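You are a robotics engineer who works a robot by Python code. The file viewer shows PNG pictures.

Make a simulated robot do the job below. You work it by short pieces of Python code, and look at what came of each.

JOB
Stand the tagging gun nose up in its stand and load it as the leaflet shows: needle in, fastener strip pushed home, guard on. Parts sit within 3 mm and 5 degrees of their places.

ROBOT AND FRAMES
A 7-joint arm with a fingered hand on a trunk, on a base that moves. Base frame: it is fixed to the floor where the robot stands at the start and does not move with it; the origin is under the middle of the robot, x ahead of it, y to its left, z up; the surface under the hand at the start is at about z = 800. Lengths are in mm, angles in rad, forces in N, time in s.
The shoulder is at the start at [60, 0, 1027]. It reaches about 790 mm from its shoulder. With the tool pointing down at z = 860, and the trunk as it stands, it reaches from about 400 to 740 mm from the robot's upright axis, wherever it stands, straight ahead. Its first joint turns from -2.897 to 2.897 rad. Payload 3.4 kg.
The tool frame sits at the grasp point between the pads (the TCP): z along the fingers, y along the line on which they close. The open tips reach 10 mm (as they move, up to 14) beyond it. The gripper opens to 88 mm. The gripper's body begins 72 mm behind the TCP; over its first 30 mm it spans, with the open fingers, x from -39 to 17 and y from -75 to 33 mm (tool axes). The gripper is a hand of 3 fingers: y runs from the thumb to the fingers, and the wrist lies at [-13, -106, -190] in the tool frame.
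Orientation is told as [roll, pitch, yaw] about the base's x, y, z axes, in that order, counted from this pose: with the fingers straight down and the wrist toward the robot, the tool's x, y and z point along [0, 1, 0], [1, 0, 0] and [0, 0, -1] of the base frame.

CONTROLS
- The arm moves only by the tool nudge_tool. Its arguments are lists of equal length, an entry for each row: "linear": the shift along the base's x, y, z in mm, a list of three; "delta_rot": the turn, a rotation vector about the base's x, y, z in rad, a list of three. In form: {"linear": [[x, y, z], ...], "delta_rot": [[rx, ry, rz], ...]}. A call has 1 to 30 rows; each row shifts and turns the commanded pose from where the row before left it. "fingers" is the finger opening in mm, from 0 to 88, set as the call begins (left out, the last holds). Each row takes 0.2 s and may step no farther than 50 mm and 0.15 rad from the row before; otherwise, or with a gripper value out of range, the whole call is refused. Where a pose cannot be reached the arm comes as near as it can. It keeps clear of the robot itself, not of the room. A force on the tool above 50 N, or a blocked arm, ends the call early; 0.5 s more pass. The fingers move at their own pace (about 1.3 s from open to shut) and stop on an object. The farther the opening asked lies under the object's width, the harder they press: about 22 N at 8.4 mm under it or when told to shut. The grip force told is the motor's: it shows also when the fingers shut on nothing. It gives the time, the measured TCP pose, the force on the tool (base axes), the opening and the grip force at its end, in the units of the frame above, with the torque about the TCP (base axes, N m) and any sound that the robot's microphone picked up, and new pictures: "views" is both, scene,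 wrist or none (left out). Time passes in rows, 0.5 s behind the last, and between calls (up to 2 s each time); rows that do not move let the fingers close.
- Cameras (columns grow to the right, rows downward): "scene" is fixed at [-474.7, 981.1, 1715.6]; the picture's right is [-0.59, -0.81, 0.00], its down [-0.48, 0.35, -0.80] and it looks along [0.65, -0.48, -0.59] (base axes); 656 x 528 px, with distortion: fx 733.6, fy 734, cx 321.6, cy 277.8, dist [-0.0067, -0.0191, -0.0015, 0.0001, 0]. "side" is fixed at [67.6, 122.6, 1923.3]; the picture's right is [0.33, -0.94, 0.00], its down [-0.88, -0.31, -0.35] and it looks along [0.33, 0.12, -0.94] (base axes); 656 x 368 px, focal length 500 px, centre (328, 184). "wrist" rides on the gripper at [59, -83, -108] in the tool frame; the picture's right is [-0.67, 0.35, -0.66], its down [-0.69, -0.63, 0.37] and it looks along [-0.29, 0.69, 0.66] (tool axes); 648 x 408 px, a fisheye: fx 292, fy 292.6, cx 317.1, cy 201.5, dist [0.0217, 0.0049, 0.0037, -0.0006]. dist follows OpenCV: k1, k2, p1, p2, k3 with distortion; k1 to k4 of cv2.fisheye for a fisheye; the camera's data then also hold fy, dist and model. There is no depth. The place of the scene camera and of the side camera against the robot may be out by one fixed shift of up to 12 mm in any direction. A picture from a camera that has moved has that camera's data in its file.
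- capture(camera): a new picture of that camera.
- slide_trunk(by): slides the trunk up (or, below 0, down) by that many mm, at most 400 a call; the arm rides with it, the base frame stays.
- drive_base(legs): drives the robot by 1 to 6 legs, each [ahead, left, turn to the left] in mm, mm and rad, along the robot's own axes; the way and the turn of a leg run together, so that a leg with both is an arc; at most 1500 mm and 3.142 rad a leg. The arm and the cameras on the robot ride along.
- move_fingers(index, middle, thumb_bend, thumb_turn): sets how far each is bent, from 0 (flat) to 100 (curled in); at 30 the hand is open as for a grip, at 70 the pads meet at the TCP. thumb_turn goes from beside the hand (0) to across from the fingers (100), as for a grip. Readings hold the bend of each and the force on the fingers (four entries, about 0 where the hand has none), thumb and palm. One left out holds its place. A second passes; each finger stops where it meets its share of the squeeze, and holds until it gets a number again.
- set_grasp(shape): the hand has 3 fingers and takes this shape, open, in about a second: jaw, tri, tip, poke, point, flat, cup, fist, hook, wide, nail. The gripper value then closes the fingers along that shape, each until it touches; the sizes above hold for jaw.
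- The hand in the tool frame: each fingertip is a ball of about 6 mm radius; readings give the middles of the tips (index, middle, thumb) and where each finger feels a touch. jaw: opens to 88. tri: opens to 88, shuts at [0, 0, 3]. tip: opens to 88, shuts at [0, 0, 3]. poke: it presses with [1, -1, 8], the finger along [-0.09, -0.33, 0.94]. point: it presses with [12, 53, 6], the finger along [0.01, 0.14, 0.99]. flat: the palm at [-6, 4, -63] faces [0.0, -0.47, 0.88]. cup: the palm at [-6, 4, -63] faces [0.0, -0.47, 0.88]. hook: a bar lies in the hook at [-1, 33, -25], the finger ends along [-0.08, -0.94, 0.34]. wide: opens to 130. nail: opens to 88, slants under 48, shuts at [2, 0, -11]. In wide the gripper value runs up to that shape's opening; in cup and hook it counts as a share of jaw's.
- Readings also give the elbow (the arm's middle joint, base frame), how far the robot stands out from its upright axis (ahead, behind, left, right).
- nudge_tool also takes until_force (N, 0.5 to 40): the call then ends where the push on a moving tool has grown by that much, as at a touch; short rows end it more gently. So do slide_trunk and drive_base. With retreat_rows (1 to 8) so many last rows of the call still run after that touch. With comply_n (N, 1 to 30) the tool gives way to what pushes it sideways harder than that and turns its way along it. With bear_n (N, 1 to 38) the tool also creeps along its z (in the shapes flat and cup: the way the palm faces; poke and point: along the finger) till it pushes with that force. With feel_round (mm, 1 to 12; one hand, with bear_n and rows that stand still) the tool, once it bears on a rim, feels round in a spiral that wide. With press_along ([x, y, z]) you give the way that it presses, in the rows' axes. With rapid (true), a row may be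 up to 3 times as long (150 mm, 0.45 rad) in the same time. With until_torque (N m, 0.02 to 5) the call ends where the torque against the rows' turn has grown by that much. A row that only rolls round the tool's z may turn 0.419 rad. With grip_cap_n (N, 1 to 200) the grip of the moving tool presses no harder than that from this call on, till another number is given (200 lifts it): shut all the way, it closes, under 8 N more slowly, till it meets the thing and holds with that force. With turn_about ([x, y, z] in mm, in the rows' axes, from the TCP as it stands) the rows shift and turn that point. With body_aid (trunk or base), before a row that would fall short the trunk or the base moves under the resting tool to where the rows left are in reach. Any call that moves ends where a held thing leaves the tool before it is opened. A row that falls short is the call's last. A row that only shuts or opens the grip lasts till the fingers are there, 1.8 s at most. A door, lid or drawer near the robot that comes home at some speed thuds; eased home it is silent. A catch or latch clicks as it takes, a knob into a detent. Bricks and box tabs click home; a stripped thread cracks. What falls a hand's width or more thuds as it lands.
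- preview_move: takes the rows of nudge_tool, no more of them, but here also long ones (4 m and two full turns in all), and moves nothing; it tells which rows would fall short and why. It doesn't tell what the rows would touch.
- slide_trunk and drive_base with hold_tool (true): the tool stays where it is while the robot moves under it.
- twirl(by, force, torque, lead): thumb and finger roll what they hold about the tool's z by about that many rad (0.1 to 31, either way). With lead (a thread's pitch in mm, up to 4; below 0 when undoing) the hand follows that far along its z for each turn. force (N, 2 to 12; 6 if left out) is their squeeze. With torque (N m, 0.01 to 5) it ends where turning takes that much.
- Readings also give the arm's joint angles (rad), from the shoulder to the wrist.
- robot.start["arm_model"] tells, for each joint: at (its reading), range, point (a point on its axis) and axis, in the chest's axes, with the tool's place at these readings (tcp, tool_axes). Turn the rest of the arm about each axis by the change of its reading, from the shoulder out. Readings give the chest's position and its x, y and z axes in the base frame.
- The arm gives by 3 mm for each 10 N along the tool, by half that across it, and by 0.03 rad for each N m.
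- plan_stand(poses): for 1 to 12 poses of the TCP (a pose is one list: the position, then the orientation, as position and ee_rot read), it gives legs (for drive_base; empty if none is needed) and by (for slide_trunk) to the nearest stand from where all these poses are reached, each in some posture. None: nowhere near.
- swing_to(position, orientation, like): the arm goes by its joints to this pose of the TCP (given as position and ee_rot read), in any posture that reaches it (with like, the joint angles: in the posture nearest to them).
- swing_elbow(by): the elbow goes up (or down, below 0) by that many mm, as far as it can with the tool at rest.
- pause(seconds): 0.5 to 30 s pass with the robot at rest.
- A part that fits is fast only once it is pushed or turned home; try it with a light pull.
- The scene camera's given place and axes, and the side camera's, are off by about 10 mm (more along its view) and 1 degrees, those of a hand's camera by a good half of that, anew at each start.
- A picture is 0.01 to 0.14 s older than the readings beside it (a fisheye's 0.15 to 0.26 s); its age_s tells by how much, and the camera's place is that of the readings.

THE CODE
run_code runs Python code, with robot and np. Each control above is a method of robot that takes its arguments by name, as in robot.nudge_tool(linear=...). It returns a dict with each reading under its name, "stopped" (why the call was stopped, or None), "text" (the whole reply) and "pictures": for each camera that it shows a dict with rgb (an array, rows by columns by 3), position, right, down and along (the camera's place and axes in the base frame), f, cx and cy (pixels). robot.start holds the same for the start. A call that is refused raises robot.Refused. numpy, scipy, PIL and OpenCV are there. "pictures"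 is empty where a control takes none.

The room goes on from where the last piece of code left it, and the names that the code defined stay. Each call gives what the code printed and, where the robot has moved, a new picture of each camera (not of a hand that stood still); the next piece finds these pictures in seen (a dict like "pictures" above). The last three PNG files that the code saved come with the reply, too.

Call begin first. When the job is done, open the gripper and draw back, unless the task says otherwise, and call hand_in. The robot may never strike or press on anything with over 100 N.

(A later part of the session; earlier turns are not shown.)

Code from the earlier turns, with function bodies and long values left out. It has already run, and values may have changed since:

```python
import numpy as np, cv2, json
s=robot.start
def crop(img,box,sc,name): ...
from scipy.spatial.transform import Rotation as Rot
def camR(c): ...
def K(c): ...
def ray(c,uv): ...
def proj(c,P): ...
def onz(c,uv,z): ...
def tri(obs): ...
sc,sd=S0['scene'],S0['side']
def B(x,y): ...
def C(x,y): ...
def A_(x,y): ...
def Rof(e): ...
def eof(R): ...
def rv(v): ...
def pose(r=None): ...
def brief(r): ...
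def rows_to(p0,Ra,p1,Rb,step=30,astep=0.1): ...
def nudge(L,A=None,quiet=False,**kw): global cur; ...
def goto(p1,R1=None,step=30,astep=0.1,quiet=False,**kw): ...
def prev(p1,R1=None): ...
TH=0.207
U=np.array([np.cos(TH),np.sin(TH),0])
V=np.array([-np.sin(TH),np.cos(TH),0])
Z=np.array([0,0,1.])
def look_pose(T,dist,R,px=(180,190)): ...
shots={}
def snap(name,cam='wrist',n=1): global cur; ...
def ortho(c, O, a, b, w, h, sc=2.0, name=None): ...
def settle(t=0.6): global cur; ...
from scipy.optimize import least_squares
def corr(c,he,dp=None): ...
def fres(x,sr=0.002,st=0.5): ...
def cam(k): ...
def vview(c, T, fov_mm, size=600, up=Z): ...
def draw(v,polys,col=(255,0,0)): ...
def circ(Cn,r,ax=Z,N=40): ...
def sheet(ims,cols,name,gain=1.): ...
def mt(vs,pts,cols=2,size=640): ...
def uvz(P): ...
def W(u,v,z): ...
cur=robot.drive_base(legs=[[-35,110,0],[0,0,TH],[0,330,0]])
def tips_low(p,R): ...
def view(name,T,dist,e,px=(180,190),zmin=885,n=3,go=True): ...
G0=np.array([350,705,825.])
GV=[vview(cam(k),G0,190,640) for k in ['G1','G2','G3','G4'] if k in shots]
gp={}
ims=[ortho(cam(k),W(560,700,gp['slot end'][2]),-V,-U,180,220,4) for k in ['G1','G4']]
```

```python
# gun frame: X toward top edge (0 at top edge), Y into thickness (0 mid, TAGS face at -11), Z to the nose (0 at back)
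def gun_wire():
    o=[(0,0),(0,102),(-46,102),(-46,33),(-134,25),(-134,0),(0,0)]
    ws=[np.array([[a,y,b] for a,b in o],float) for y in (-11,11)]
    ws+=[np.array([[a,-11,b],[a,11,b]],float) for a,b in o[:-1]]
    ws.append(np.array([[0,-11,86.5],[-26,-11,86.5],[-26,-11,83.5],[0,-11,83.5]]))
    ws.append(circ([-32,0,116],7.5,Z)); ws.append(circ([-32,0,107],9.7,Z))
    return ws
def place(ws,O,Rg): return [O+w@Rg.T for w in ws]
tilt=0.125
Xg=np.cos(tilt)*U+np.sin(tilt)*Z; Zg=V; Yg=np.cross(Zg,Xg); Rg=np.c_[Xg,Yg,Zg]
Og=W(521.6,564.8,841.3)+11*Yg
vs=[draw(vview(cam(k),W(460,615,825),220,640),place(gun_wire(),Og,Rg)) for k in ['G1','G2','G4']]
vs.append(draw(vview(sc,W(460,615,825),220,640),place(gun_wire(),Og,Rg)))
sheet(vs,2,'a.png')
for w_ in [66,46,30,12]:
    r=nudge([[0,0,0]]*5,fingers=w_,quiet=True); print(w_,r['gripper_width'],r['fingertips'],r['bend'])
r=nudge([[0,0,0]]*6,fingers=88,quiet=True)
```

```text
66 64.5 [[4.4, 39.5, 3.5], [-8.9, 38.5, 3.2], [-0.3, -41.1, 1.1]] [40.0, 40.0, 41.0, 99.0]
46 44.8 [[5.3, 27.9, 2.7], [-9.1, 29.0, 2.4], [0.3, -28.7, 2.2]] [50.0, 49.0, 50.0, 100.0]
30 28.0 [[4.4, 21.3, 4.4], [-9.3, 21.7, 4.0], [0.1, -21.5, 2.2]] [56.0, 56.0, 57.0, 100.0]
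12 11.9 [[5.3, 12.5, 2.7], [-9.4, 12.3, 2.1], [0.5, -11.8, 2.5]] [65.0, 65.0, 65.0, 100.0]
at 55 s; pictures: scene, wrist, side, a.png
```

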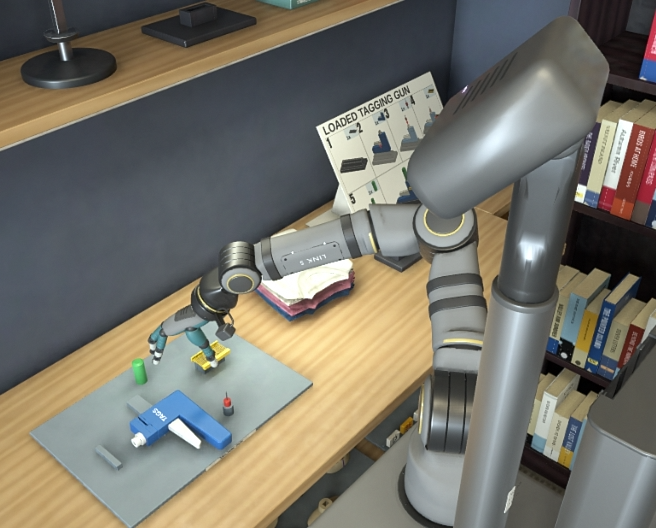

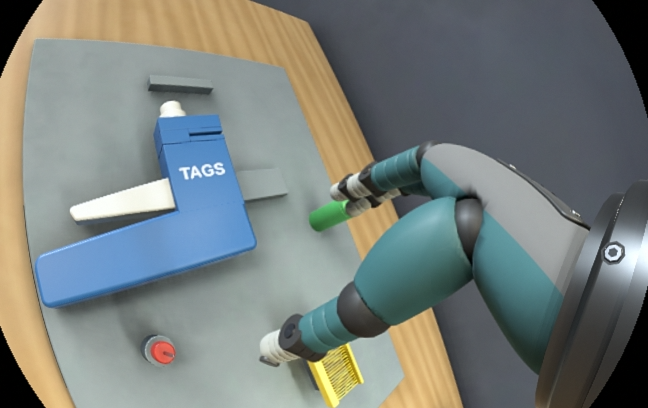

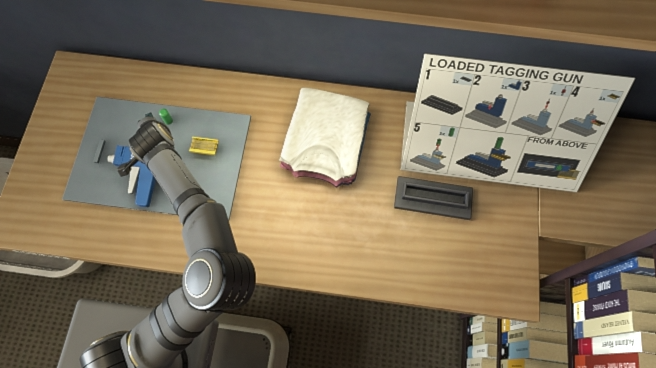

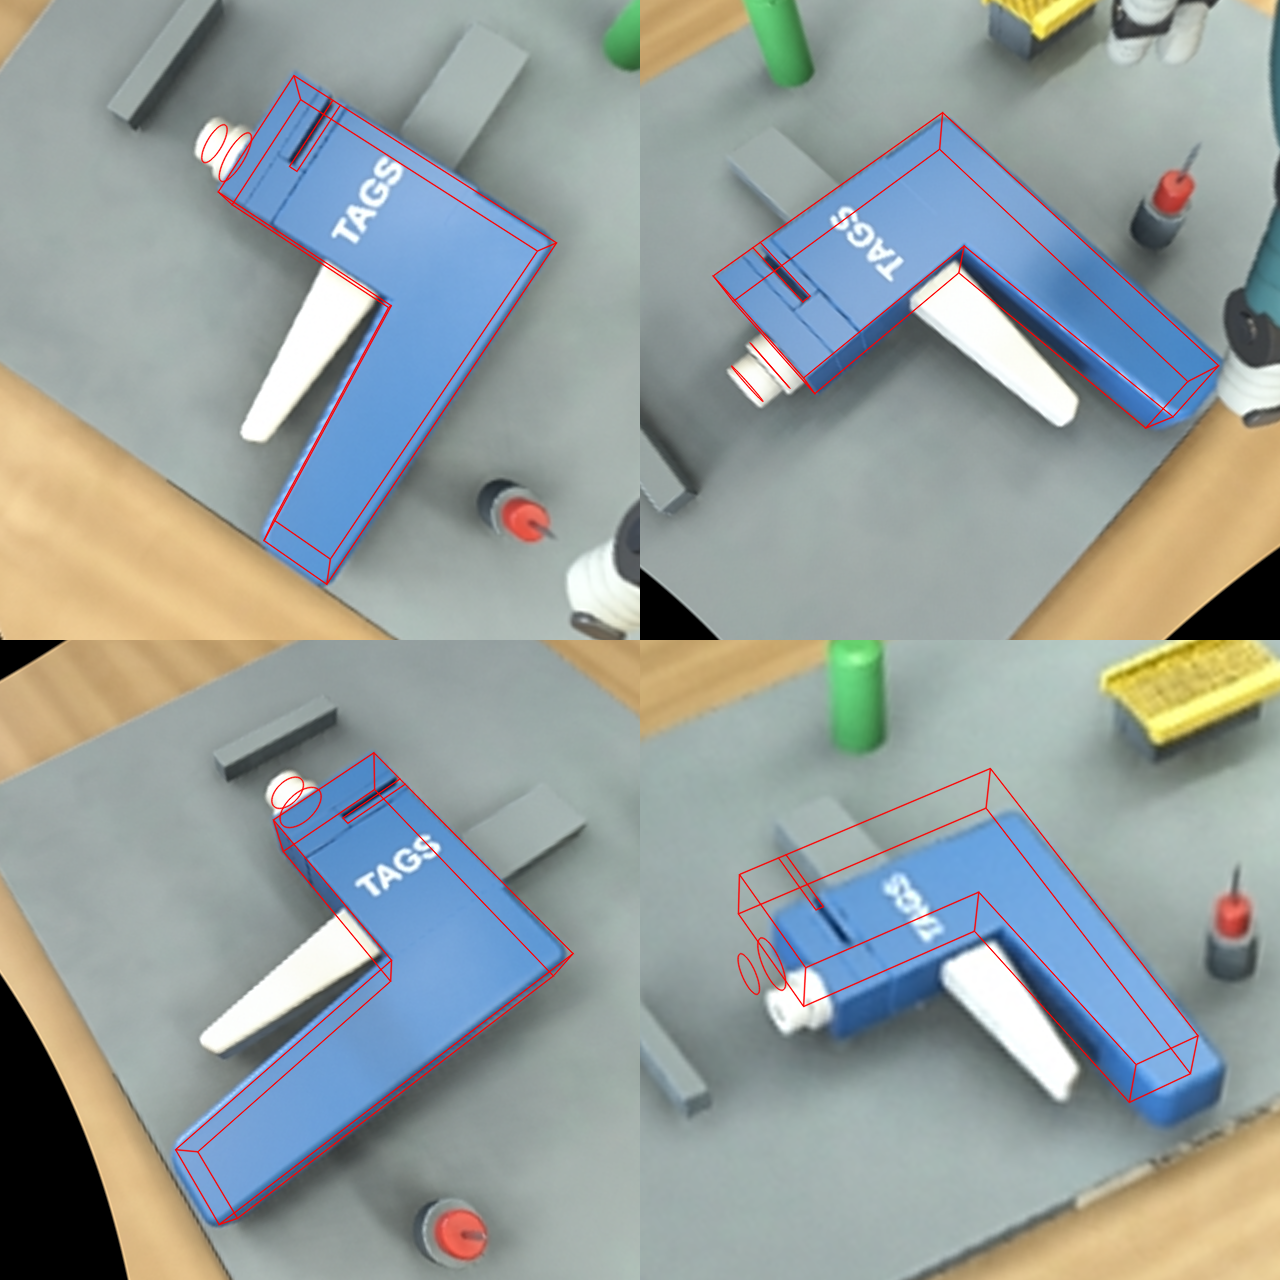

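```python
al=np.radians(30)
Rgt=np.c_[[0,np.sin(al),np.cos(al)],[1,0,0],[0,np.cos(al),-np.sin(al)]]  # tool axes in gun frame
print(np.linalg.det(Rgt))
tgt=np.array([-23,1.5,73.])-2.5*Rgt[:,2]
tilt=0.115; Xg=np.cos(tilt)*U+np.sin(tilt)*Z; Yg=np.cross(Zg,Xg); Rg=np.c_[Xg,Yg,Zg]
Rpick=Rg@Rgt; ppick=Og+Rg@tgt
print(ppick,uvz(ppick),eof(Rpick))
ths=0.178; Us=np.array([np.cos(ths),np.sin(ths),0]); Vs=np.array([-np.sin(ths),np.cos(ths),0])
Rs=np.c_[-Vs,Us,Z]; Cs=W(505,-94,812); Os=Cs-Vs*67.5
Rplace=Rs@Rgt; pplace=Os+Rs@tgt; print(pplace,uvz(pplace),eof(Rplace))
cur=settle(); print(cur['joint angles'])
prev(ppick-Rpick[:,2]*70,Rpick)
def P6(p,R): return [float(a) for a in np.r_[p,eof(R)]]
print(robot.plan_stand(poses=[P6(ppick,Rpick),P6(ppick+Z*120,Rpick)])['text'])
print(robot.plan_stand(poses=[P6(pplace,Rplace),P6(pplace+Z*80,Rplace)])['text'])
```

```text
1.0
[358.03 728.18 828.41] [500.05 639.05 828.41] [-0.52 -0.11  0.21]
[520.76 -32.12 886.25] [ 503.04 -138.46  886.25] [ 1.05  0.   -1.39]
[-2.154, -1.011, -1.716, 1.887, 1.897, -0.658, -2.85]
would fall short: row 3 (row 3: joint 1 at its end (1 is at the shoulder); short by 19.0 mm and 0.105 rad; another posture of the arm reaches the last pose; with body_aid the robot looks for a place from which the rows are in reach)
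fingertips at the last pose, as now bent (base frame): [[391.0, 774.0, 890.0], [394.0, 762.0, 897.0], [295.0, 750.0, 883.0]]
legs: []
by: 0.0
legs: [[0.0, -150.0, 0.0]]
by: 0.0
at 57 s; pictures: scene, wrist, side
```

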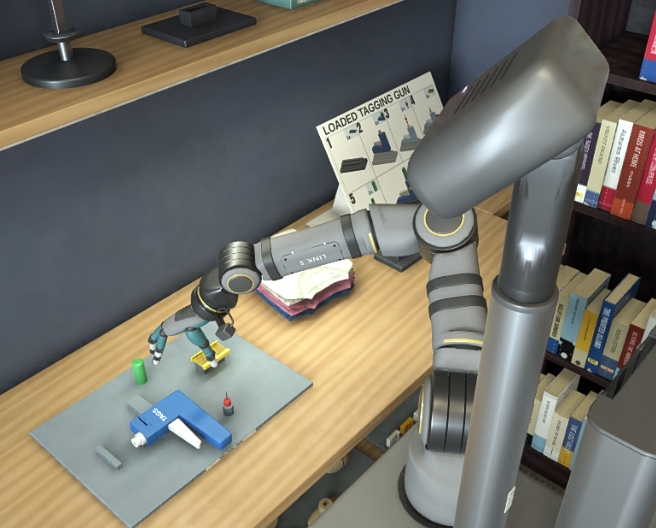

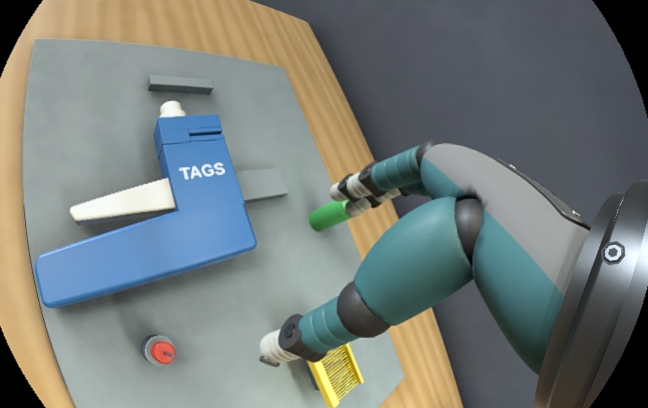

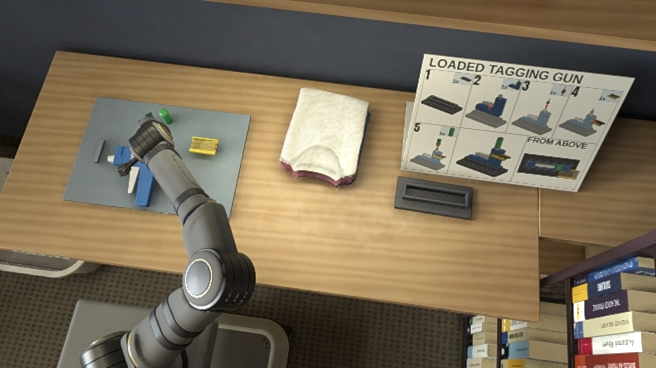

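```python
am=s['arm_model']; q_at=np.array(am['at']); JP=np.array(am['point']); JA=np.array(am['axis']); JA/=np.linalg.norm(JA,axis=1)[:,None]; JR=np.array(am['range'])
TCP0=np.array(am['tcp']); TAX=np.array(am['tool_axes']).T
def fk(q):
    R=np.eye(3); t=np.zeros(3); pts=[]
    for i in range(7):
        pts.append(R@JP[i]+t); Ri=rv(JA[i]*(q[i]-q_at[i])); t=R@(JP[i]-Ri@JP[i])+t; R=R@Ri
    return R@TCP0+t,R@TAX,np.array(pts)
def chest(r=None):
    r=r or cur; return np.array(r['chest position']),np.array(r['chest axes']).T
cp,cR=chest(); pf,Rf,pts=fk(cur['joint angles']); print(cp+cR@pf,cur['position'],eof(cR@Rf),cur['ee_rot'],cp+cR@pts[3],cur['elbow'])
mid=JR.mean(1); hr=(JR[:,1]-JR[:,0])/2
def ik(p,R,q0,ch=None,wq=None):
    cp,cR=ch or chest(); pl=cR.T@(p-cp); Rl=cR.T@R
    def f(q):
        a,b,_=fk(q); return np.r_[(a-pl),300*Rot.from_matrix(b@Rl.T).as_rotvec(),1.0*((q-mid)/hr)**3, 0.2*(q-q0)]
    so=least_squares(f,np.clip(q0,JR[:,0]+1e-3,JR[:,1]-1e-3),bounds=(JR[:,0],JR[:,1]),max_nfev=60)
    return so.x,np.linalg.norm(so.fun[:6]),cp+cR@fk(so.x)[2][3]
def iks(p,R,ch=None,N=14):
    rng=np.random.default_rng(0); out=[]
    for i in range(N):
        q,e,el=ik(p,R,mid+hr*rng.uniform(-.7,.7,7),ch)
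        q,e,el=ik(p,R,q,ch)
        if e<1 and not any(np.abs(q-o[0]).max()<0.3 for o in out): out.append((q,np.min(hr-np.abs(q-mid)),el))
    out.sort(key=lambda o:-o[1])
    for q,m,el in out[:6]: print(q,'margin %.2f'%m,'elbow',uvz(el))
    return out
print('pick'); a1=iks(ppick,Rpick)
def chest_at(v,u=-12,z=1026): return (W(u,v,z),rv([0,0,TH]))
print('place'); a2=iks(pplace,Rplace,chest_at(200))
```

```text
[392.6  639.9  898.54] [391.9, 641.2, 898.7] [-0.    0.    0.81] [-0.004, 0.001, 0.806] [ 137.83  318.18 1160.26] [137.5, 319.4, 1159.6]
pick
[-0.3   0.79  0.49  1.72  1.57 -1.11 -1.57] margin 0.85 elbow [ 240.34  527.46 1189.  ]
[-0.71  0.72 -0.02  1.72 -1.3   0.87  1.53] margin 0.85 elbow [ 199.02  578.63 1199.83]
[-1.12  0.8  -0.53  1.72 -0.91  0.64  1.37] margin 0.85 elbow [ 154.4   630.13 1186.58]
[ 1.66 -1.1   2.09  1.72 -0.01  0.47  0.75] margin 0.36 elbow [  99.55  687.25 1128.67]
[-1.59  1.34 -1.28  1.72 -2.54 -0.54 -2.83] margin 0.18 elbow [  76.47  707.14 1076.24]
place
[ 1.02  0.65  0.39  1.99  0.21 -0.66  0.87] margin 0.57 elbow [ 155.25   49.25 1213.73]
[ 0.24  0.67 -0.48  1.99 -0.01 -0.61  1.56] margin 0.57 elbow [ 226.03  139.53 1210.54]
[ 0.55  0.62 -0.13  1.99  0.09 -0.62  1.27] margin 0.57 elbow [ 198.31  102.35 1219.16]
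[-0.38  1.34 -1.28  1.99  2.82  0.75 -0.43] margin 0.05 elbow [ 298.17  263.88 1076.42]
[-0.47  1.86 -1.54  1.99 -0.34 -0.91 -2.99] margin 0.02 elbow [286.43 280.37 949.96]
[ 2.86 -1.1   2.03  1.99 -0.26 -0.69  2.38] margin 0.00 elbow [ 286.38  235.38 1131.74]
at 57 s; pictures: none, as the robot has not moved
```

```python
goto(np.array(cur['position'])+Z*90-U*30,quiet=True)
pre=ppick-Rpick[:,2]*110+Z*40
q,e,el=ik(pre,Rpick,np.array([-0.5,0.6,0.25,1.72,1.7,-1.0,-1.6])); print(q,e)
cur=robot.swing_to(position=list(map(float,pre)),orientation=list(map(float,eof(Rpick))),like=list(map(float,q))); brief(cur); print(cur['joint angles'],pre)
goto(ppick-Rpick[:,2]*70,Rpick,step=15,fingers=72); settle(); print(cur['joint angles'])
c=snap('G5',n=3)
v=draw(vview(cam('G5'),W(480,625,825),170,900),place(gun_wire(),Og,Rg)); sheet([v],1,'a.png')
```

```text
[-0.41  0.6   0.54  1.51  1.85 -1.28 -1.91] 0.0014762265513639198
t 65.0 p [336.1, 779.1, 964.3] e [-0.526, -0.116, 0.205] F [0.2, 0.2, -0.1] M [0.01, -0.01, -0.02] w 81.6 g 0.0 stop None
[-0.405, 0.593, 0.534, 1.513, 1.855, -1.278, -1.911] [336.03 779.76 963.04]
t 66.7 p [345.7, 760.8, 885.6] e [-0.526, -0.117, 0.204] F [0.3, -0.1, -0.4] M [0.02, 0.01, 0.01] w 73.6 g 0.1 stop None
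[-0.398, 0.693, 0.473, 1.621, 1.74, -1.168, -1.726]
at 67 s; pictures: scene, wrist, side, a.png
```

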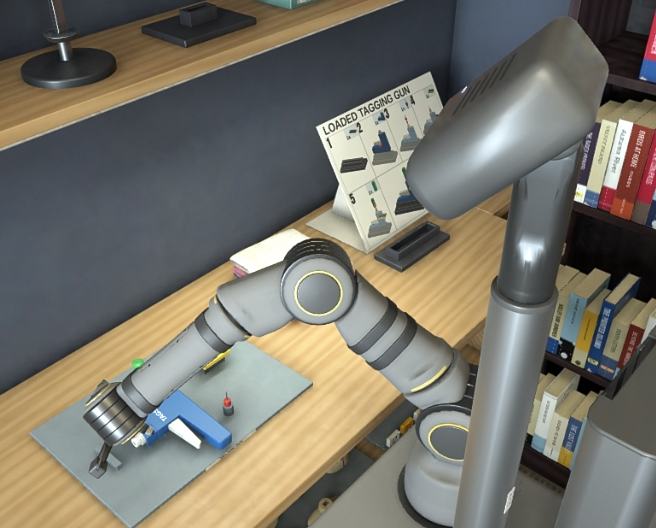

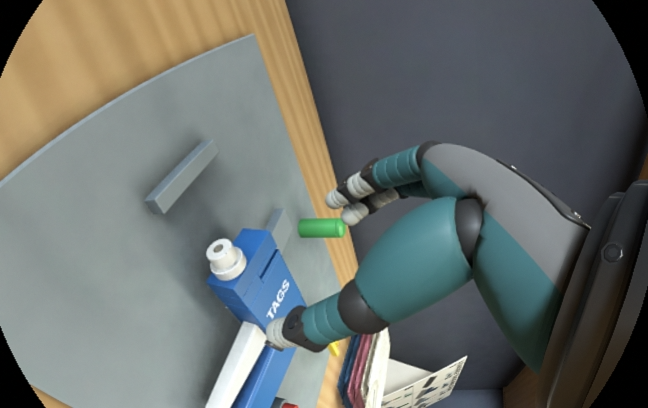

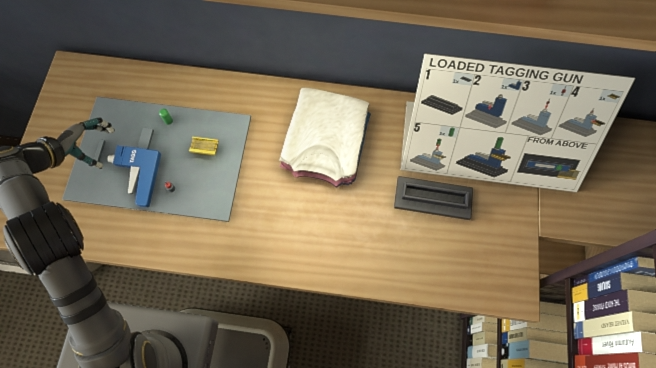

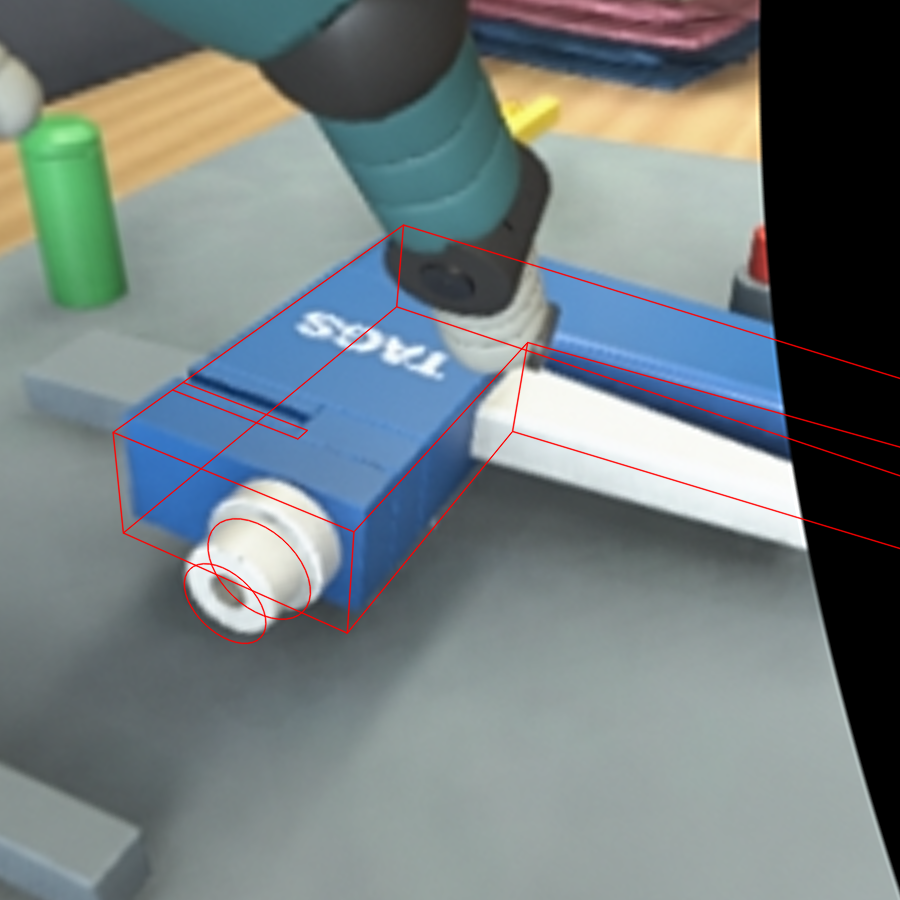

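```python
def fitpose(obs,O,Rm,st=3.,sr=0.01,spx=2.):
    # obs: list of (view, model point, uv)
    def f(x):
        Rn=rv(x[3:])@Rm; return np.r_[np.concatenate([(proj(v,O+x[:3]+Rn@np.array(m,float))[0]-uv)/spx for v,m,uv in obs]),x[:3]/st,x[3:]/sr]
    so=least_squares(f,np.zeros(6)); print('shift uvz',uvz(so.x[:3]),'rot',uvz(so.x[3:])*1000,'res',(so.fun[:-6]*spx).round(1))
    return O+so.x[:3],rv(so.x[3:])@Rm
ob=[(v,(0,-11,102),(120,417)),(v,(-46,-11,102),(357,507)),(v,(-46,11,102),(355,610)),(v,(0,11,102),(133,517)),(v,(-26,-11,85),(311,417)),(v,(0,-11,85),(190,376))]
Og2,Rg2=fitpose(ob,Og,Rg,sr=0.004)
ppick=Og2+Rg2@tgt; print(uvz(ppick))
r=goto(ppick-Rpick[:,2]*25,Rpick,step=10,until_force=4)
r=goto(ppick,Rpick,step=5,until_force=3); settle(); print(np.array(cur['position'])-ppick,cur['finger forces'])
c=snap('G6',n=2)
v=draw(vview(cam('G6'),W(490,640,825),130,900),place(gun_wire(),Og2,Rg2)); sheet([v],1,'a.png')
```

```text
shift uvz [ 1.74 -4.77 -0.09] rot [0.58 5.16 0.92] res [ 3.8 -0.9  2.7  3.5 -1.7  1.2  0.5 -1.2 -2.2  1.1 -3.7 -4. ]
[501.71 634.26 828.47]
t 69.7 p [352.8, 735.7, 850.8] e [-0.521, -0.112, 0.213] F [0.5, 0.2, 0.8] M [-0.02, -0.02, -0.01] w 73.6 g 0.1 stop None
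t 71.3 p [361.5, 724.1, 830.1] e [-0.522, -0.109, 0.203] F [0.4, -0.2, 0.2] M [-0.02, -0.03, 0.01] w 73.6 g 0.1 stop None
[0.86 0.37 1.83] [0.1, 0.1, 0.1, 0.0, 0.1, 0.0]
at 72 s; pictures: scene, wrist, side, a.png
```

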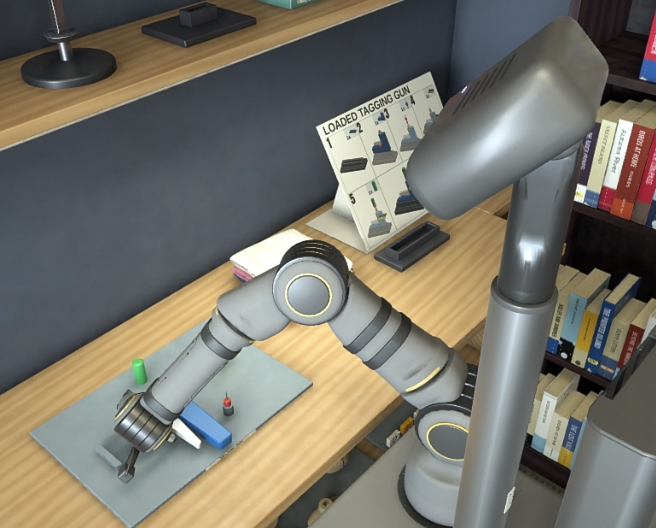

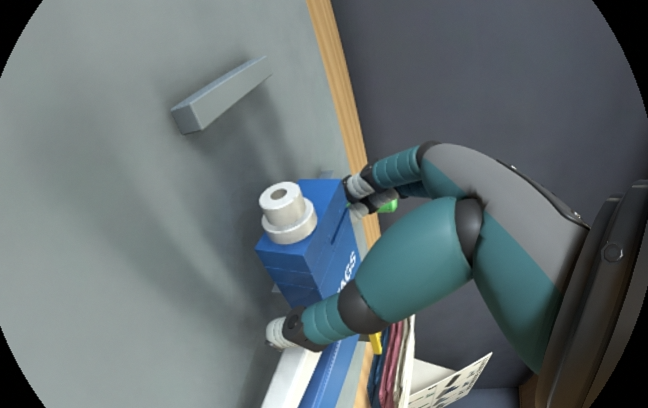

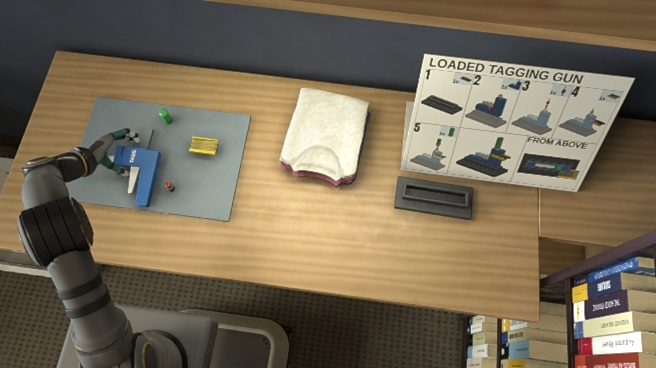

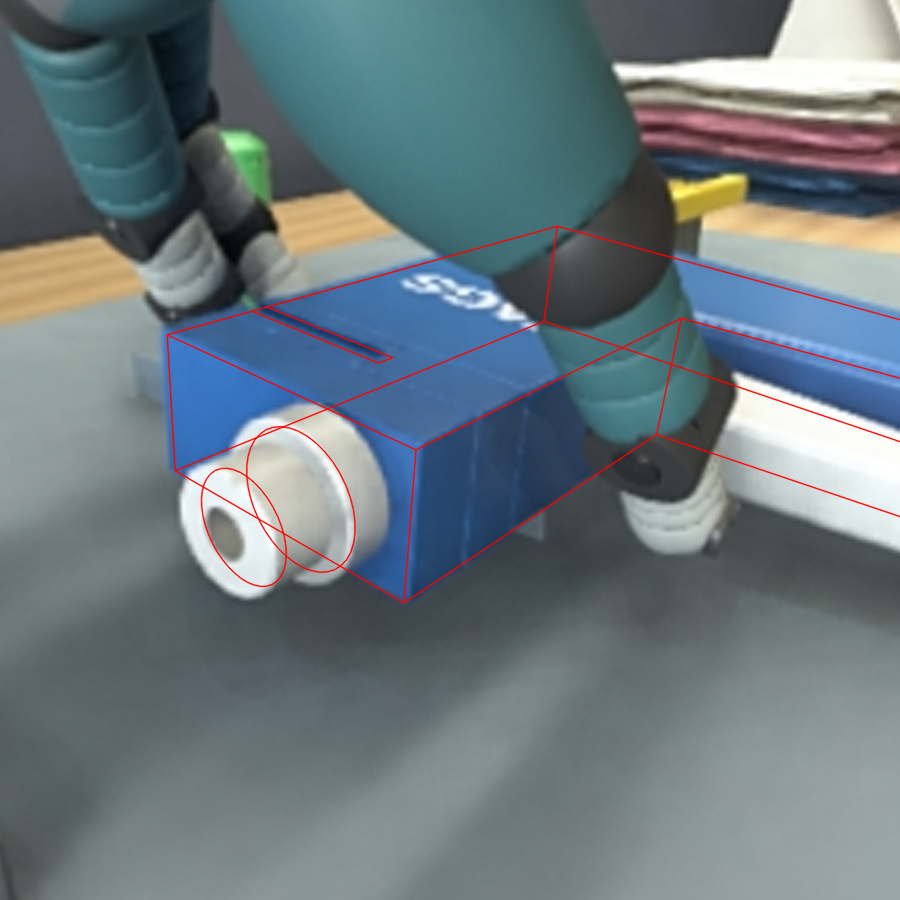

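```python
F0=np.array(robot.pause(seconds=1.5)['ft_force']); print(F0)
nudge([[0,0,-1.5]],quiet=True)
nudge([[0,0,0]]*3,fingers=54,quiet=True)
r=nudge([[0,0,0]]*8,fingers=20); print(r['text'])
```

```text
[-0.9  0.1  0.4]
t 78.1 p [361.0, 723.4, 827.8] e [-0.522, -0.109, 0.203] F [-0.3, -0.3, 0.4] M [0.01, 0.03, 0.03] w 34.6 g 22.2 stop None
time: 78.1
position: [361.0, 723.4, 827.8]
ee_rot: [-0.522, -0.109, 0.203]
ft_force: [-0.3, -0.3, 0.4]
mean force: [0.05, -0.08, 0.0]
moment: [0.01, 0.03, 0.03]
gripper_width: 34.6
grip_force: 22.2
shape: jaw
bend: [54.0, 53.0, 54.0, 100.0]
finger forces: [13.9, 8.1, 0.1, 0.0, 22.0, 0.1]
fingertips: [[5.4, 23.0, 3.7], [-9.0, 24.0, 4.0], [0.2, -29.2, 3.5]]
touch: [[5.4, 20.9, 3.0], [-8.6, 21.3, 3.6], [-0.3, -25.5, 2.4]]
joint angles: [-0.353, 0.759, 0.401, 1.724, 1.613, -1.049, -1.576]
elbow: [119.8, 570.7, 1195.1]
joints allow a turn about the tool's z of: [1.571, -1.047]
trunk travel left (down, up): [-500.0, 90.0]
robot x, y, heading: [-105.5, 440.0, 0.209]
stands out: [564.0, 261.0, 321.0, 267.0]
chest position: [-104.3, 440.2, 1026.0]
chest axes: [[0.9785, 0.2062, 0.0001], [-0.2062, 0.9785, -0.001], [-0.0003, 0.001, 1.0]]
at 78 s; pictures: scene, wrist, side
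```

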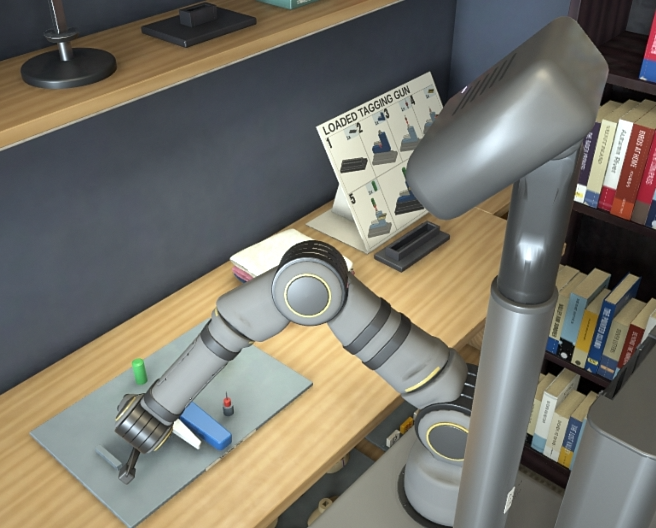

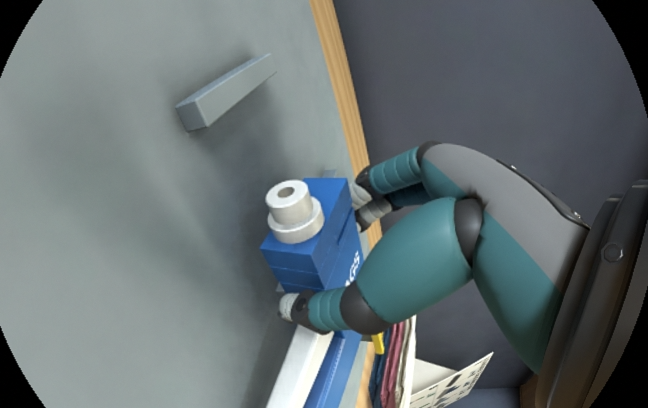

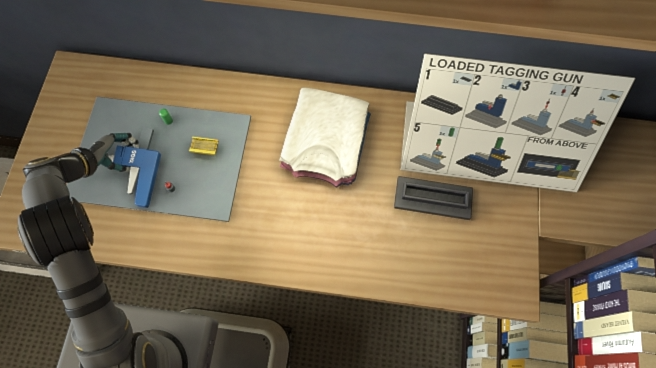

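```python
snap('H0',n=2)
nudge([[0,0,2]]*8); r=robot.pause(seconds=1.0); cur=r; print(r['ft_force'],r['moment'],r['finger forces'],r['fingertips'],r.get('touch'))
snap('H1',n=2)
vs=[]
for k in ['H0','H1']:
    c=cam(k); p,R=c['tool']; vs.append(vview(c,p+R@np.array([10,-15,0.]),150,640,up=R@np.array([-.5,0,-.866])))
sheet(vs,2,'a.png')
```

```text
t 80.1 p [361.9, 723.2, 843.1] e [-0.523, -0.113, 0.203] F [-0.1, -0.2, -0.5] M [0.04, 0.01, 0.04] w 35.0 g 21.7 stop None
[-0.4, 0.5, -0.5] [0.07, -0.02, -0.02] [14.1, 7.9, 0.1, 0.1, 22.3, 0.1] [[5.4, 23.0, 3.7], [-9.0, 24.0, 4.0], [0.2, -29.2, 3.5]] [[5.0, 20.2, 2.5], [-9.1, 20.2, 3.6], [-0.6, -25.3, 3.3]]
at 81 s; pictures: scene, wrist, side, a.png
```

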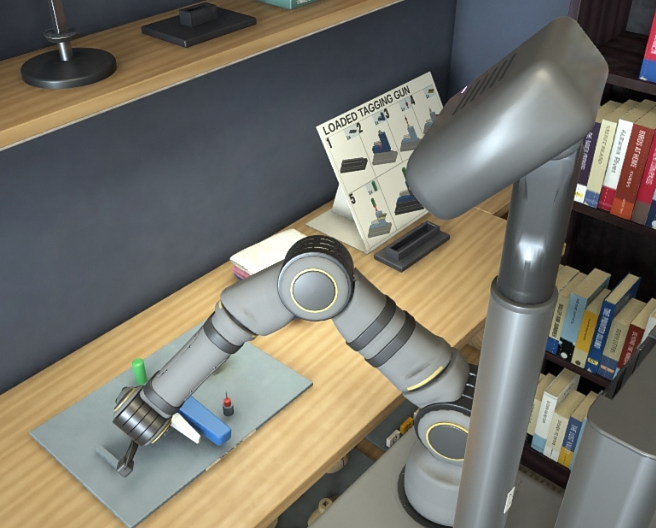

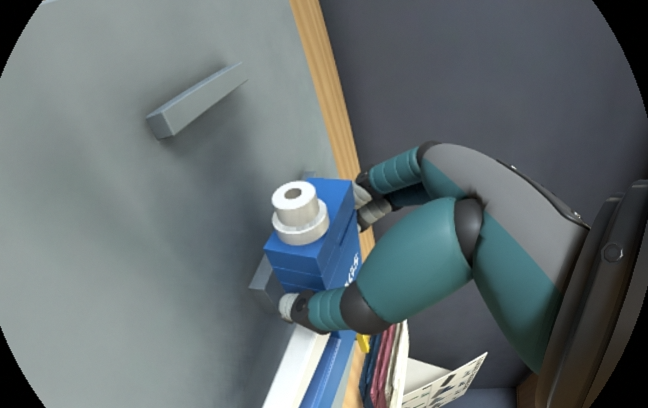

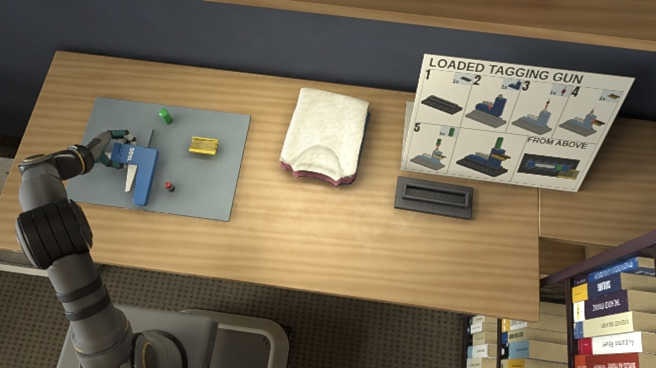

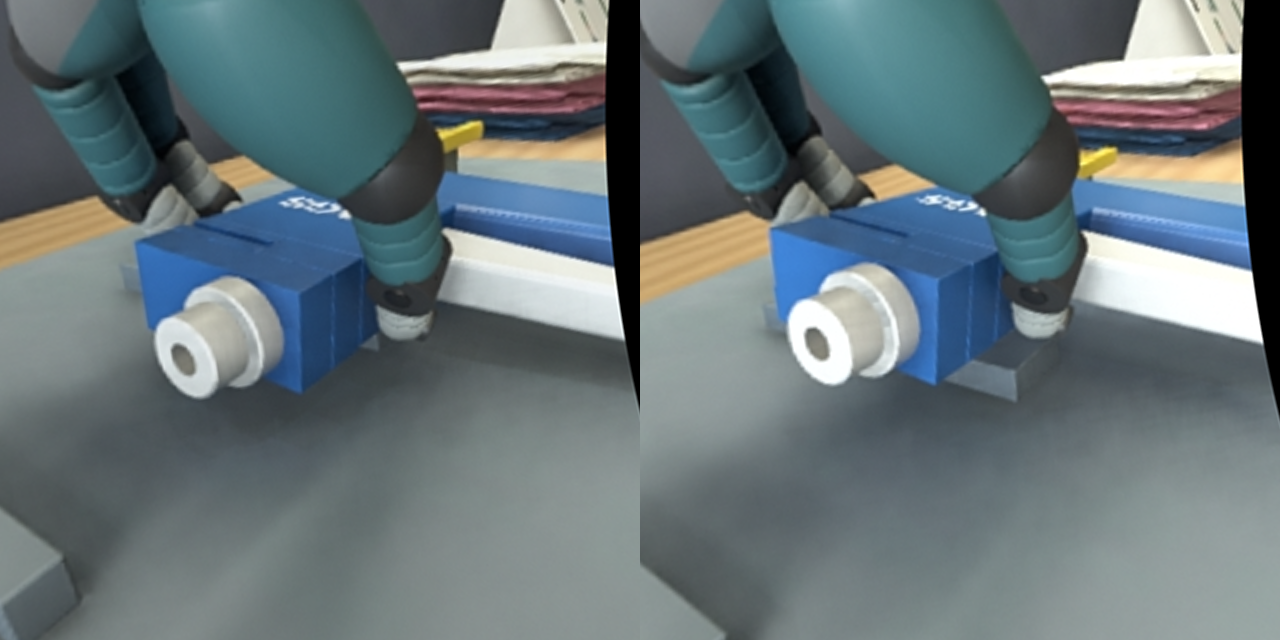

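```python
p,R=pose()
goto(p+Z*150,step=12)
pm=W(490,560,1010)
p,R=pose(); L,A=rows_to(p,R,pm,Rplace,20,0.08); print(len(L))
print(robot.preview_move(linear=L,delta_rot=A)['text'])
q=np.array(cur['joint angles']); 
for i in range(1,len(L)+1):
    q,e,el=ik(p+np.array(L[0])*i,rv(np.array(A[0])*i)@R,q)
    if i%4==0: print(q,round(e,2),uvz(el))
```

```text
t 84.1 p [360.6, 724.2, 993.7] e [-0.527, -0.12, 0.205] F [0.2, 0.2, -1.8] M [0.05, -0.02, 0.01] w 34.3 g 21.6 stop None
26
every row is in reach
fingertips at the last pose, as now bent (base frame): [[373.0, 627.0, 1012.0], [367.0, 625.0, 999.0], [362.0, 678.0, 1008.0]]
[-0.05  0.39  0.75  1.76  1.78 -1.19 -1.62] 0.0 [ 171.04  480.64 1257.04]
[-0.07  0.31  0.68  1.87  1.76 -1.15 -1.25] 0.0 [ 152.91  480.17 1265.81]
[-0.14  0.25  0.58  1.95  1.74 -1.14 -0.88] 0.0 [ 138.64  483.38 1271.11]
[-0.28  0.22  0.42  2.01  1.73 -1.15 -0.52] 0.0 [ 129.19  489.06 1273.57]
[-0.45  0.21  0.23  2.04  1.74 -1.16 -0.17] 0.0 [ 123.78  496.94 1273.94]
[-0.63  0.22  0.05  2.05  1.78 -1.18  0.15] 0.0 [ 121.33  506.31 1272.77]
at 84 s; pictures: scene, wrist, side
```

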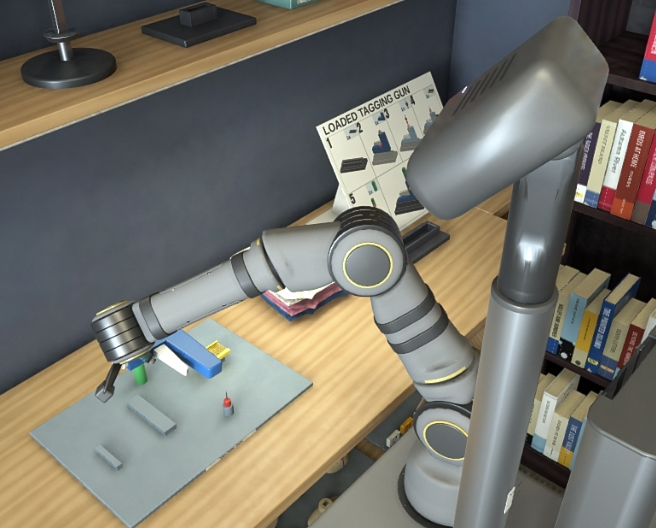

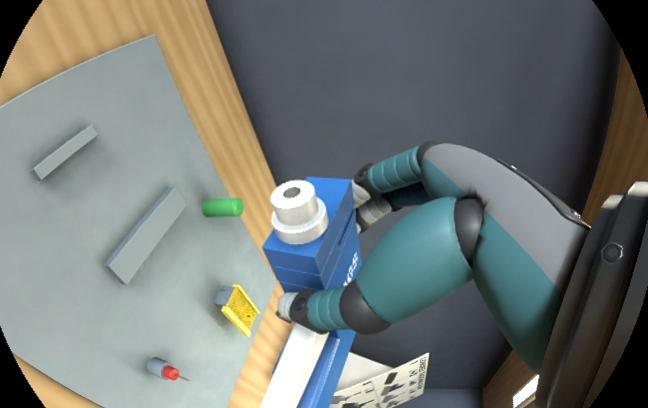

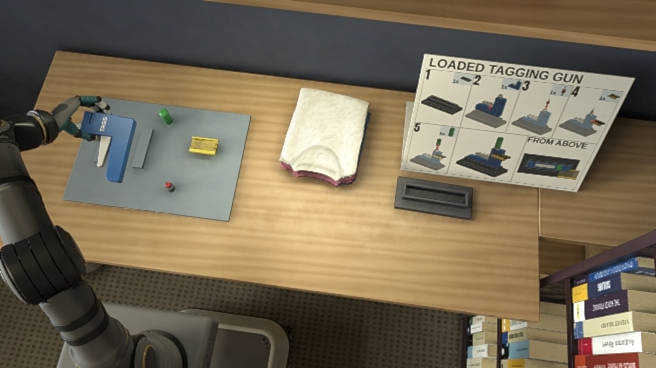

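```python
r=goto(pm,Rplace,step=20,astep=0.07); print(r['joint angles'],r['finger forces'])
r=goto(W(480,330,1010),step=20); print(r['joint angles'],r['finger forces'])
cur=robot.drive_base(legs=[[0,-250,0]]); brief(cur); print(cur['robot x, y, heading'],uvz(np.array(cur['position'])),uvz(np.array(cur['chest position'])))
```

```text
t 90.7 p [365.3, 649.6, 1009.6] e [1.051, -0.002, -1.389] F [-0.5, 0.2, -0.4] M [-0.04, -0.01, 0.01] w 34.4 g 21.5 stop None
[-0.3, 0.257, 0.401, 2.053, 1.723, -1.269, 0.326] [13.1, 9.4, 0.0, 0.0, 22.8, 0.0]
t 93.6 p [402.3, 421.3, 1007.9] e [1.052, -0.002, -1.392] F [0.0, -0.3, -0.6] M [0.01, -0.02, 0.0] w 34.5 g 22.2 stop None
[0.087, -0.049, 0.042, 2.41, 1.213, -0.681, 0.438] [13.1, 9.6, 0.0, 0.1, 22.7, 0.0]
t 95.6 p [451.6, 187.1, 1007.5] e [1.052, -0.004, -1.388] F [-0.4, -0.6, -1.4] M [-0.07, 0.0, 0.01] w 34.5 g 22.0 stop None
[-54.8, 205.0, 0.212] [ 480.41   90.29 1007.5 ] [ -10.47  212.39 1026.1 ]
at 96 s; pictures: scene, wrist, side
```

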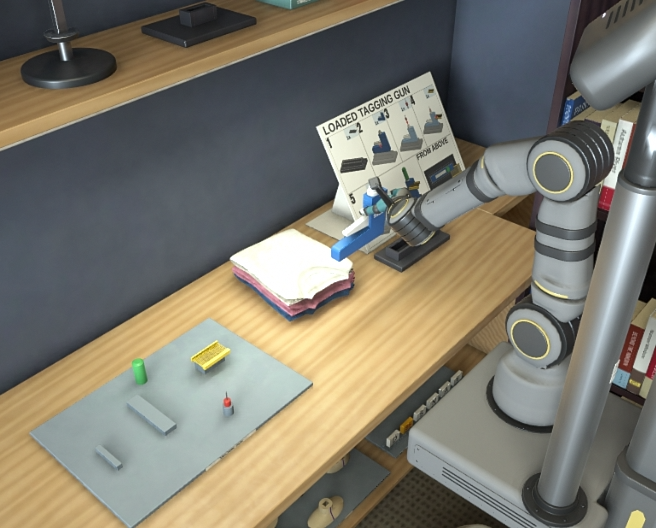

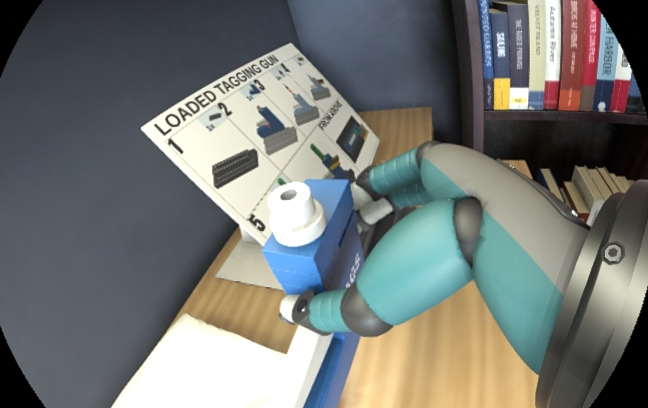

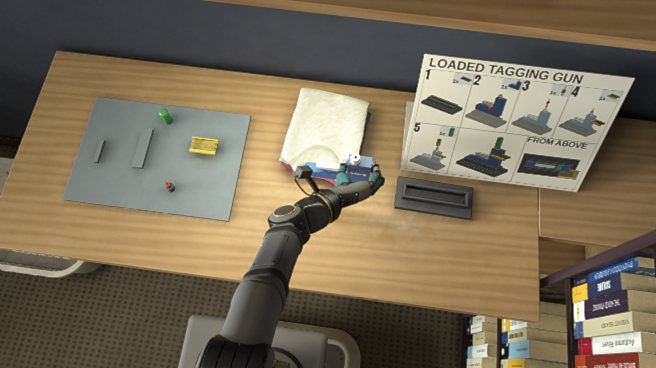

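```python
settle(); snap('H2',n=4)
MV=[vview(cam(k),(Og+Rg@np.array([-23,-5,98.])) if k in('G1','G2','G4') else (Og2+Rg2@np.array([-23,-3,98.])),80,640) for k in ['G1','G2','G4','G5','G6']]
c=cam('H2'); p,R=c['tool']
MV.append(vview(c,p+R@Rgt.T@(np.array([-23,-3,98.])-tgt),80,640,up=-R@Rgt.T@np.array([0,1,0.])))
sheet(MV[:4],2,'a.png',1.2); sheet(MV[4:],2,'b.png',1.2)
```

```text
at 96 s; pictures: scene, wrist, side, a.png, b.png
```

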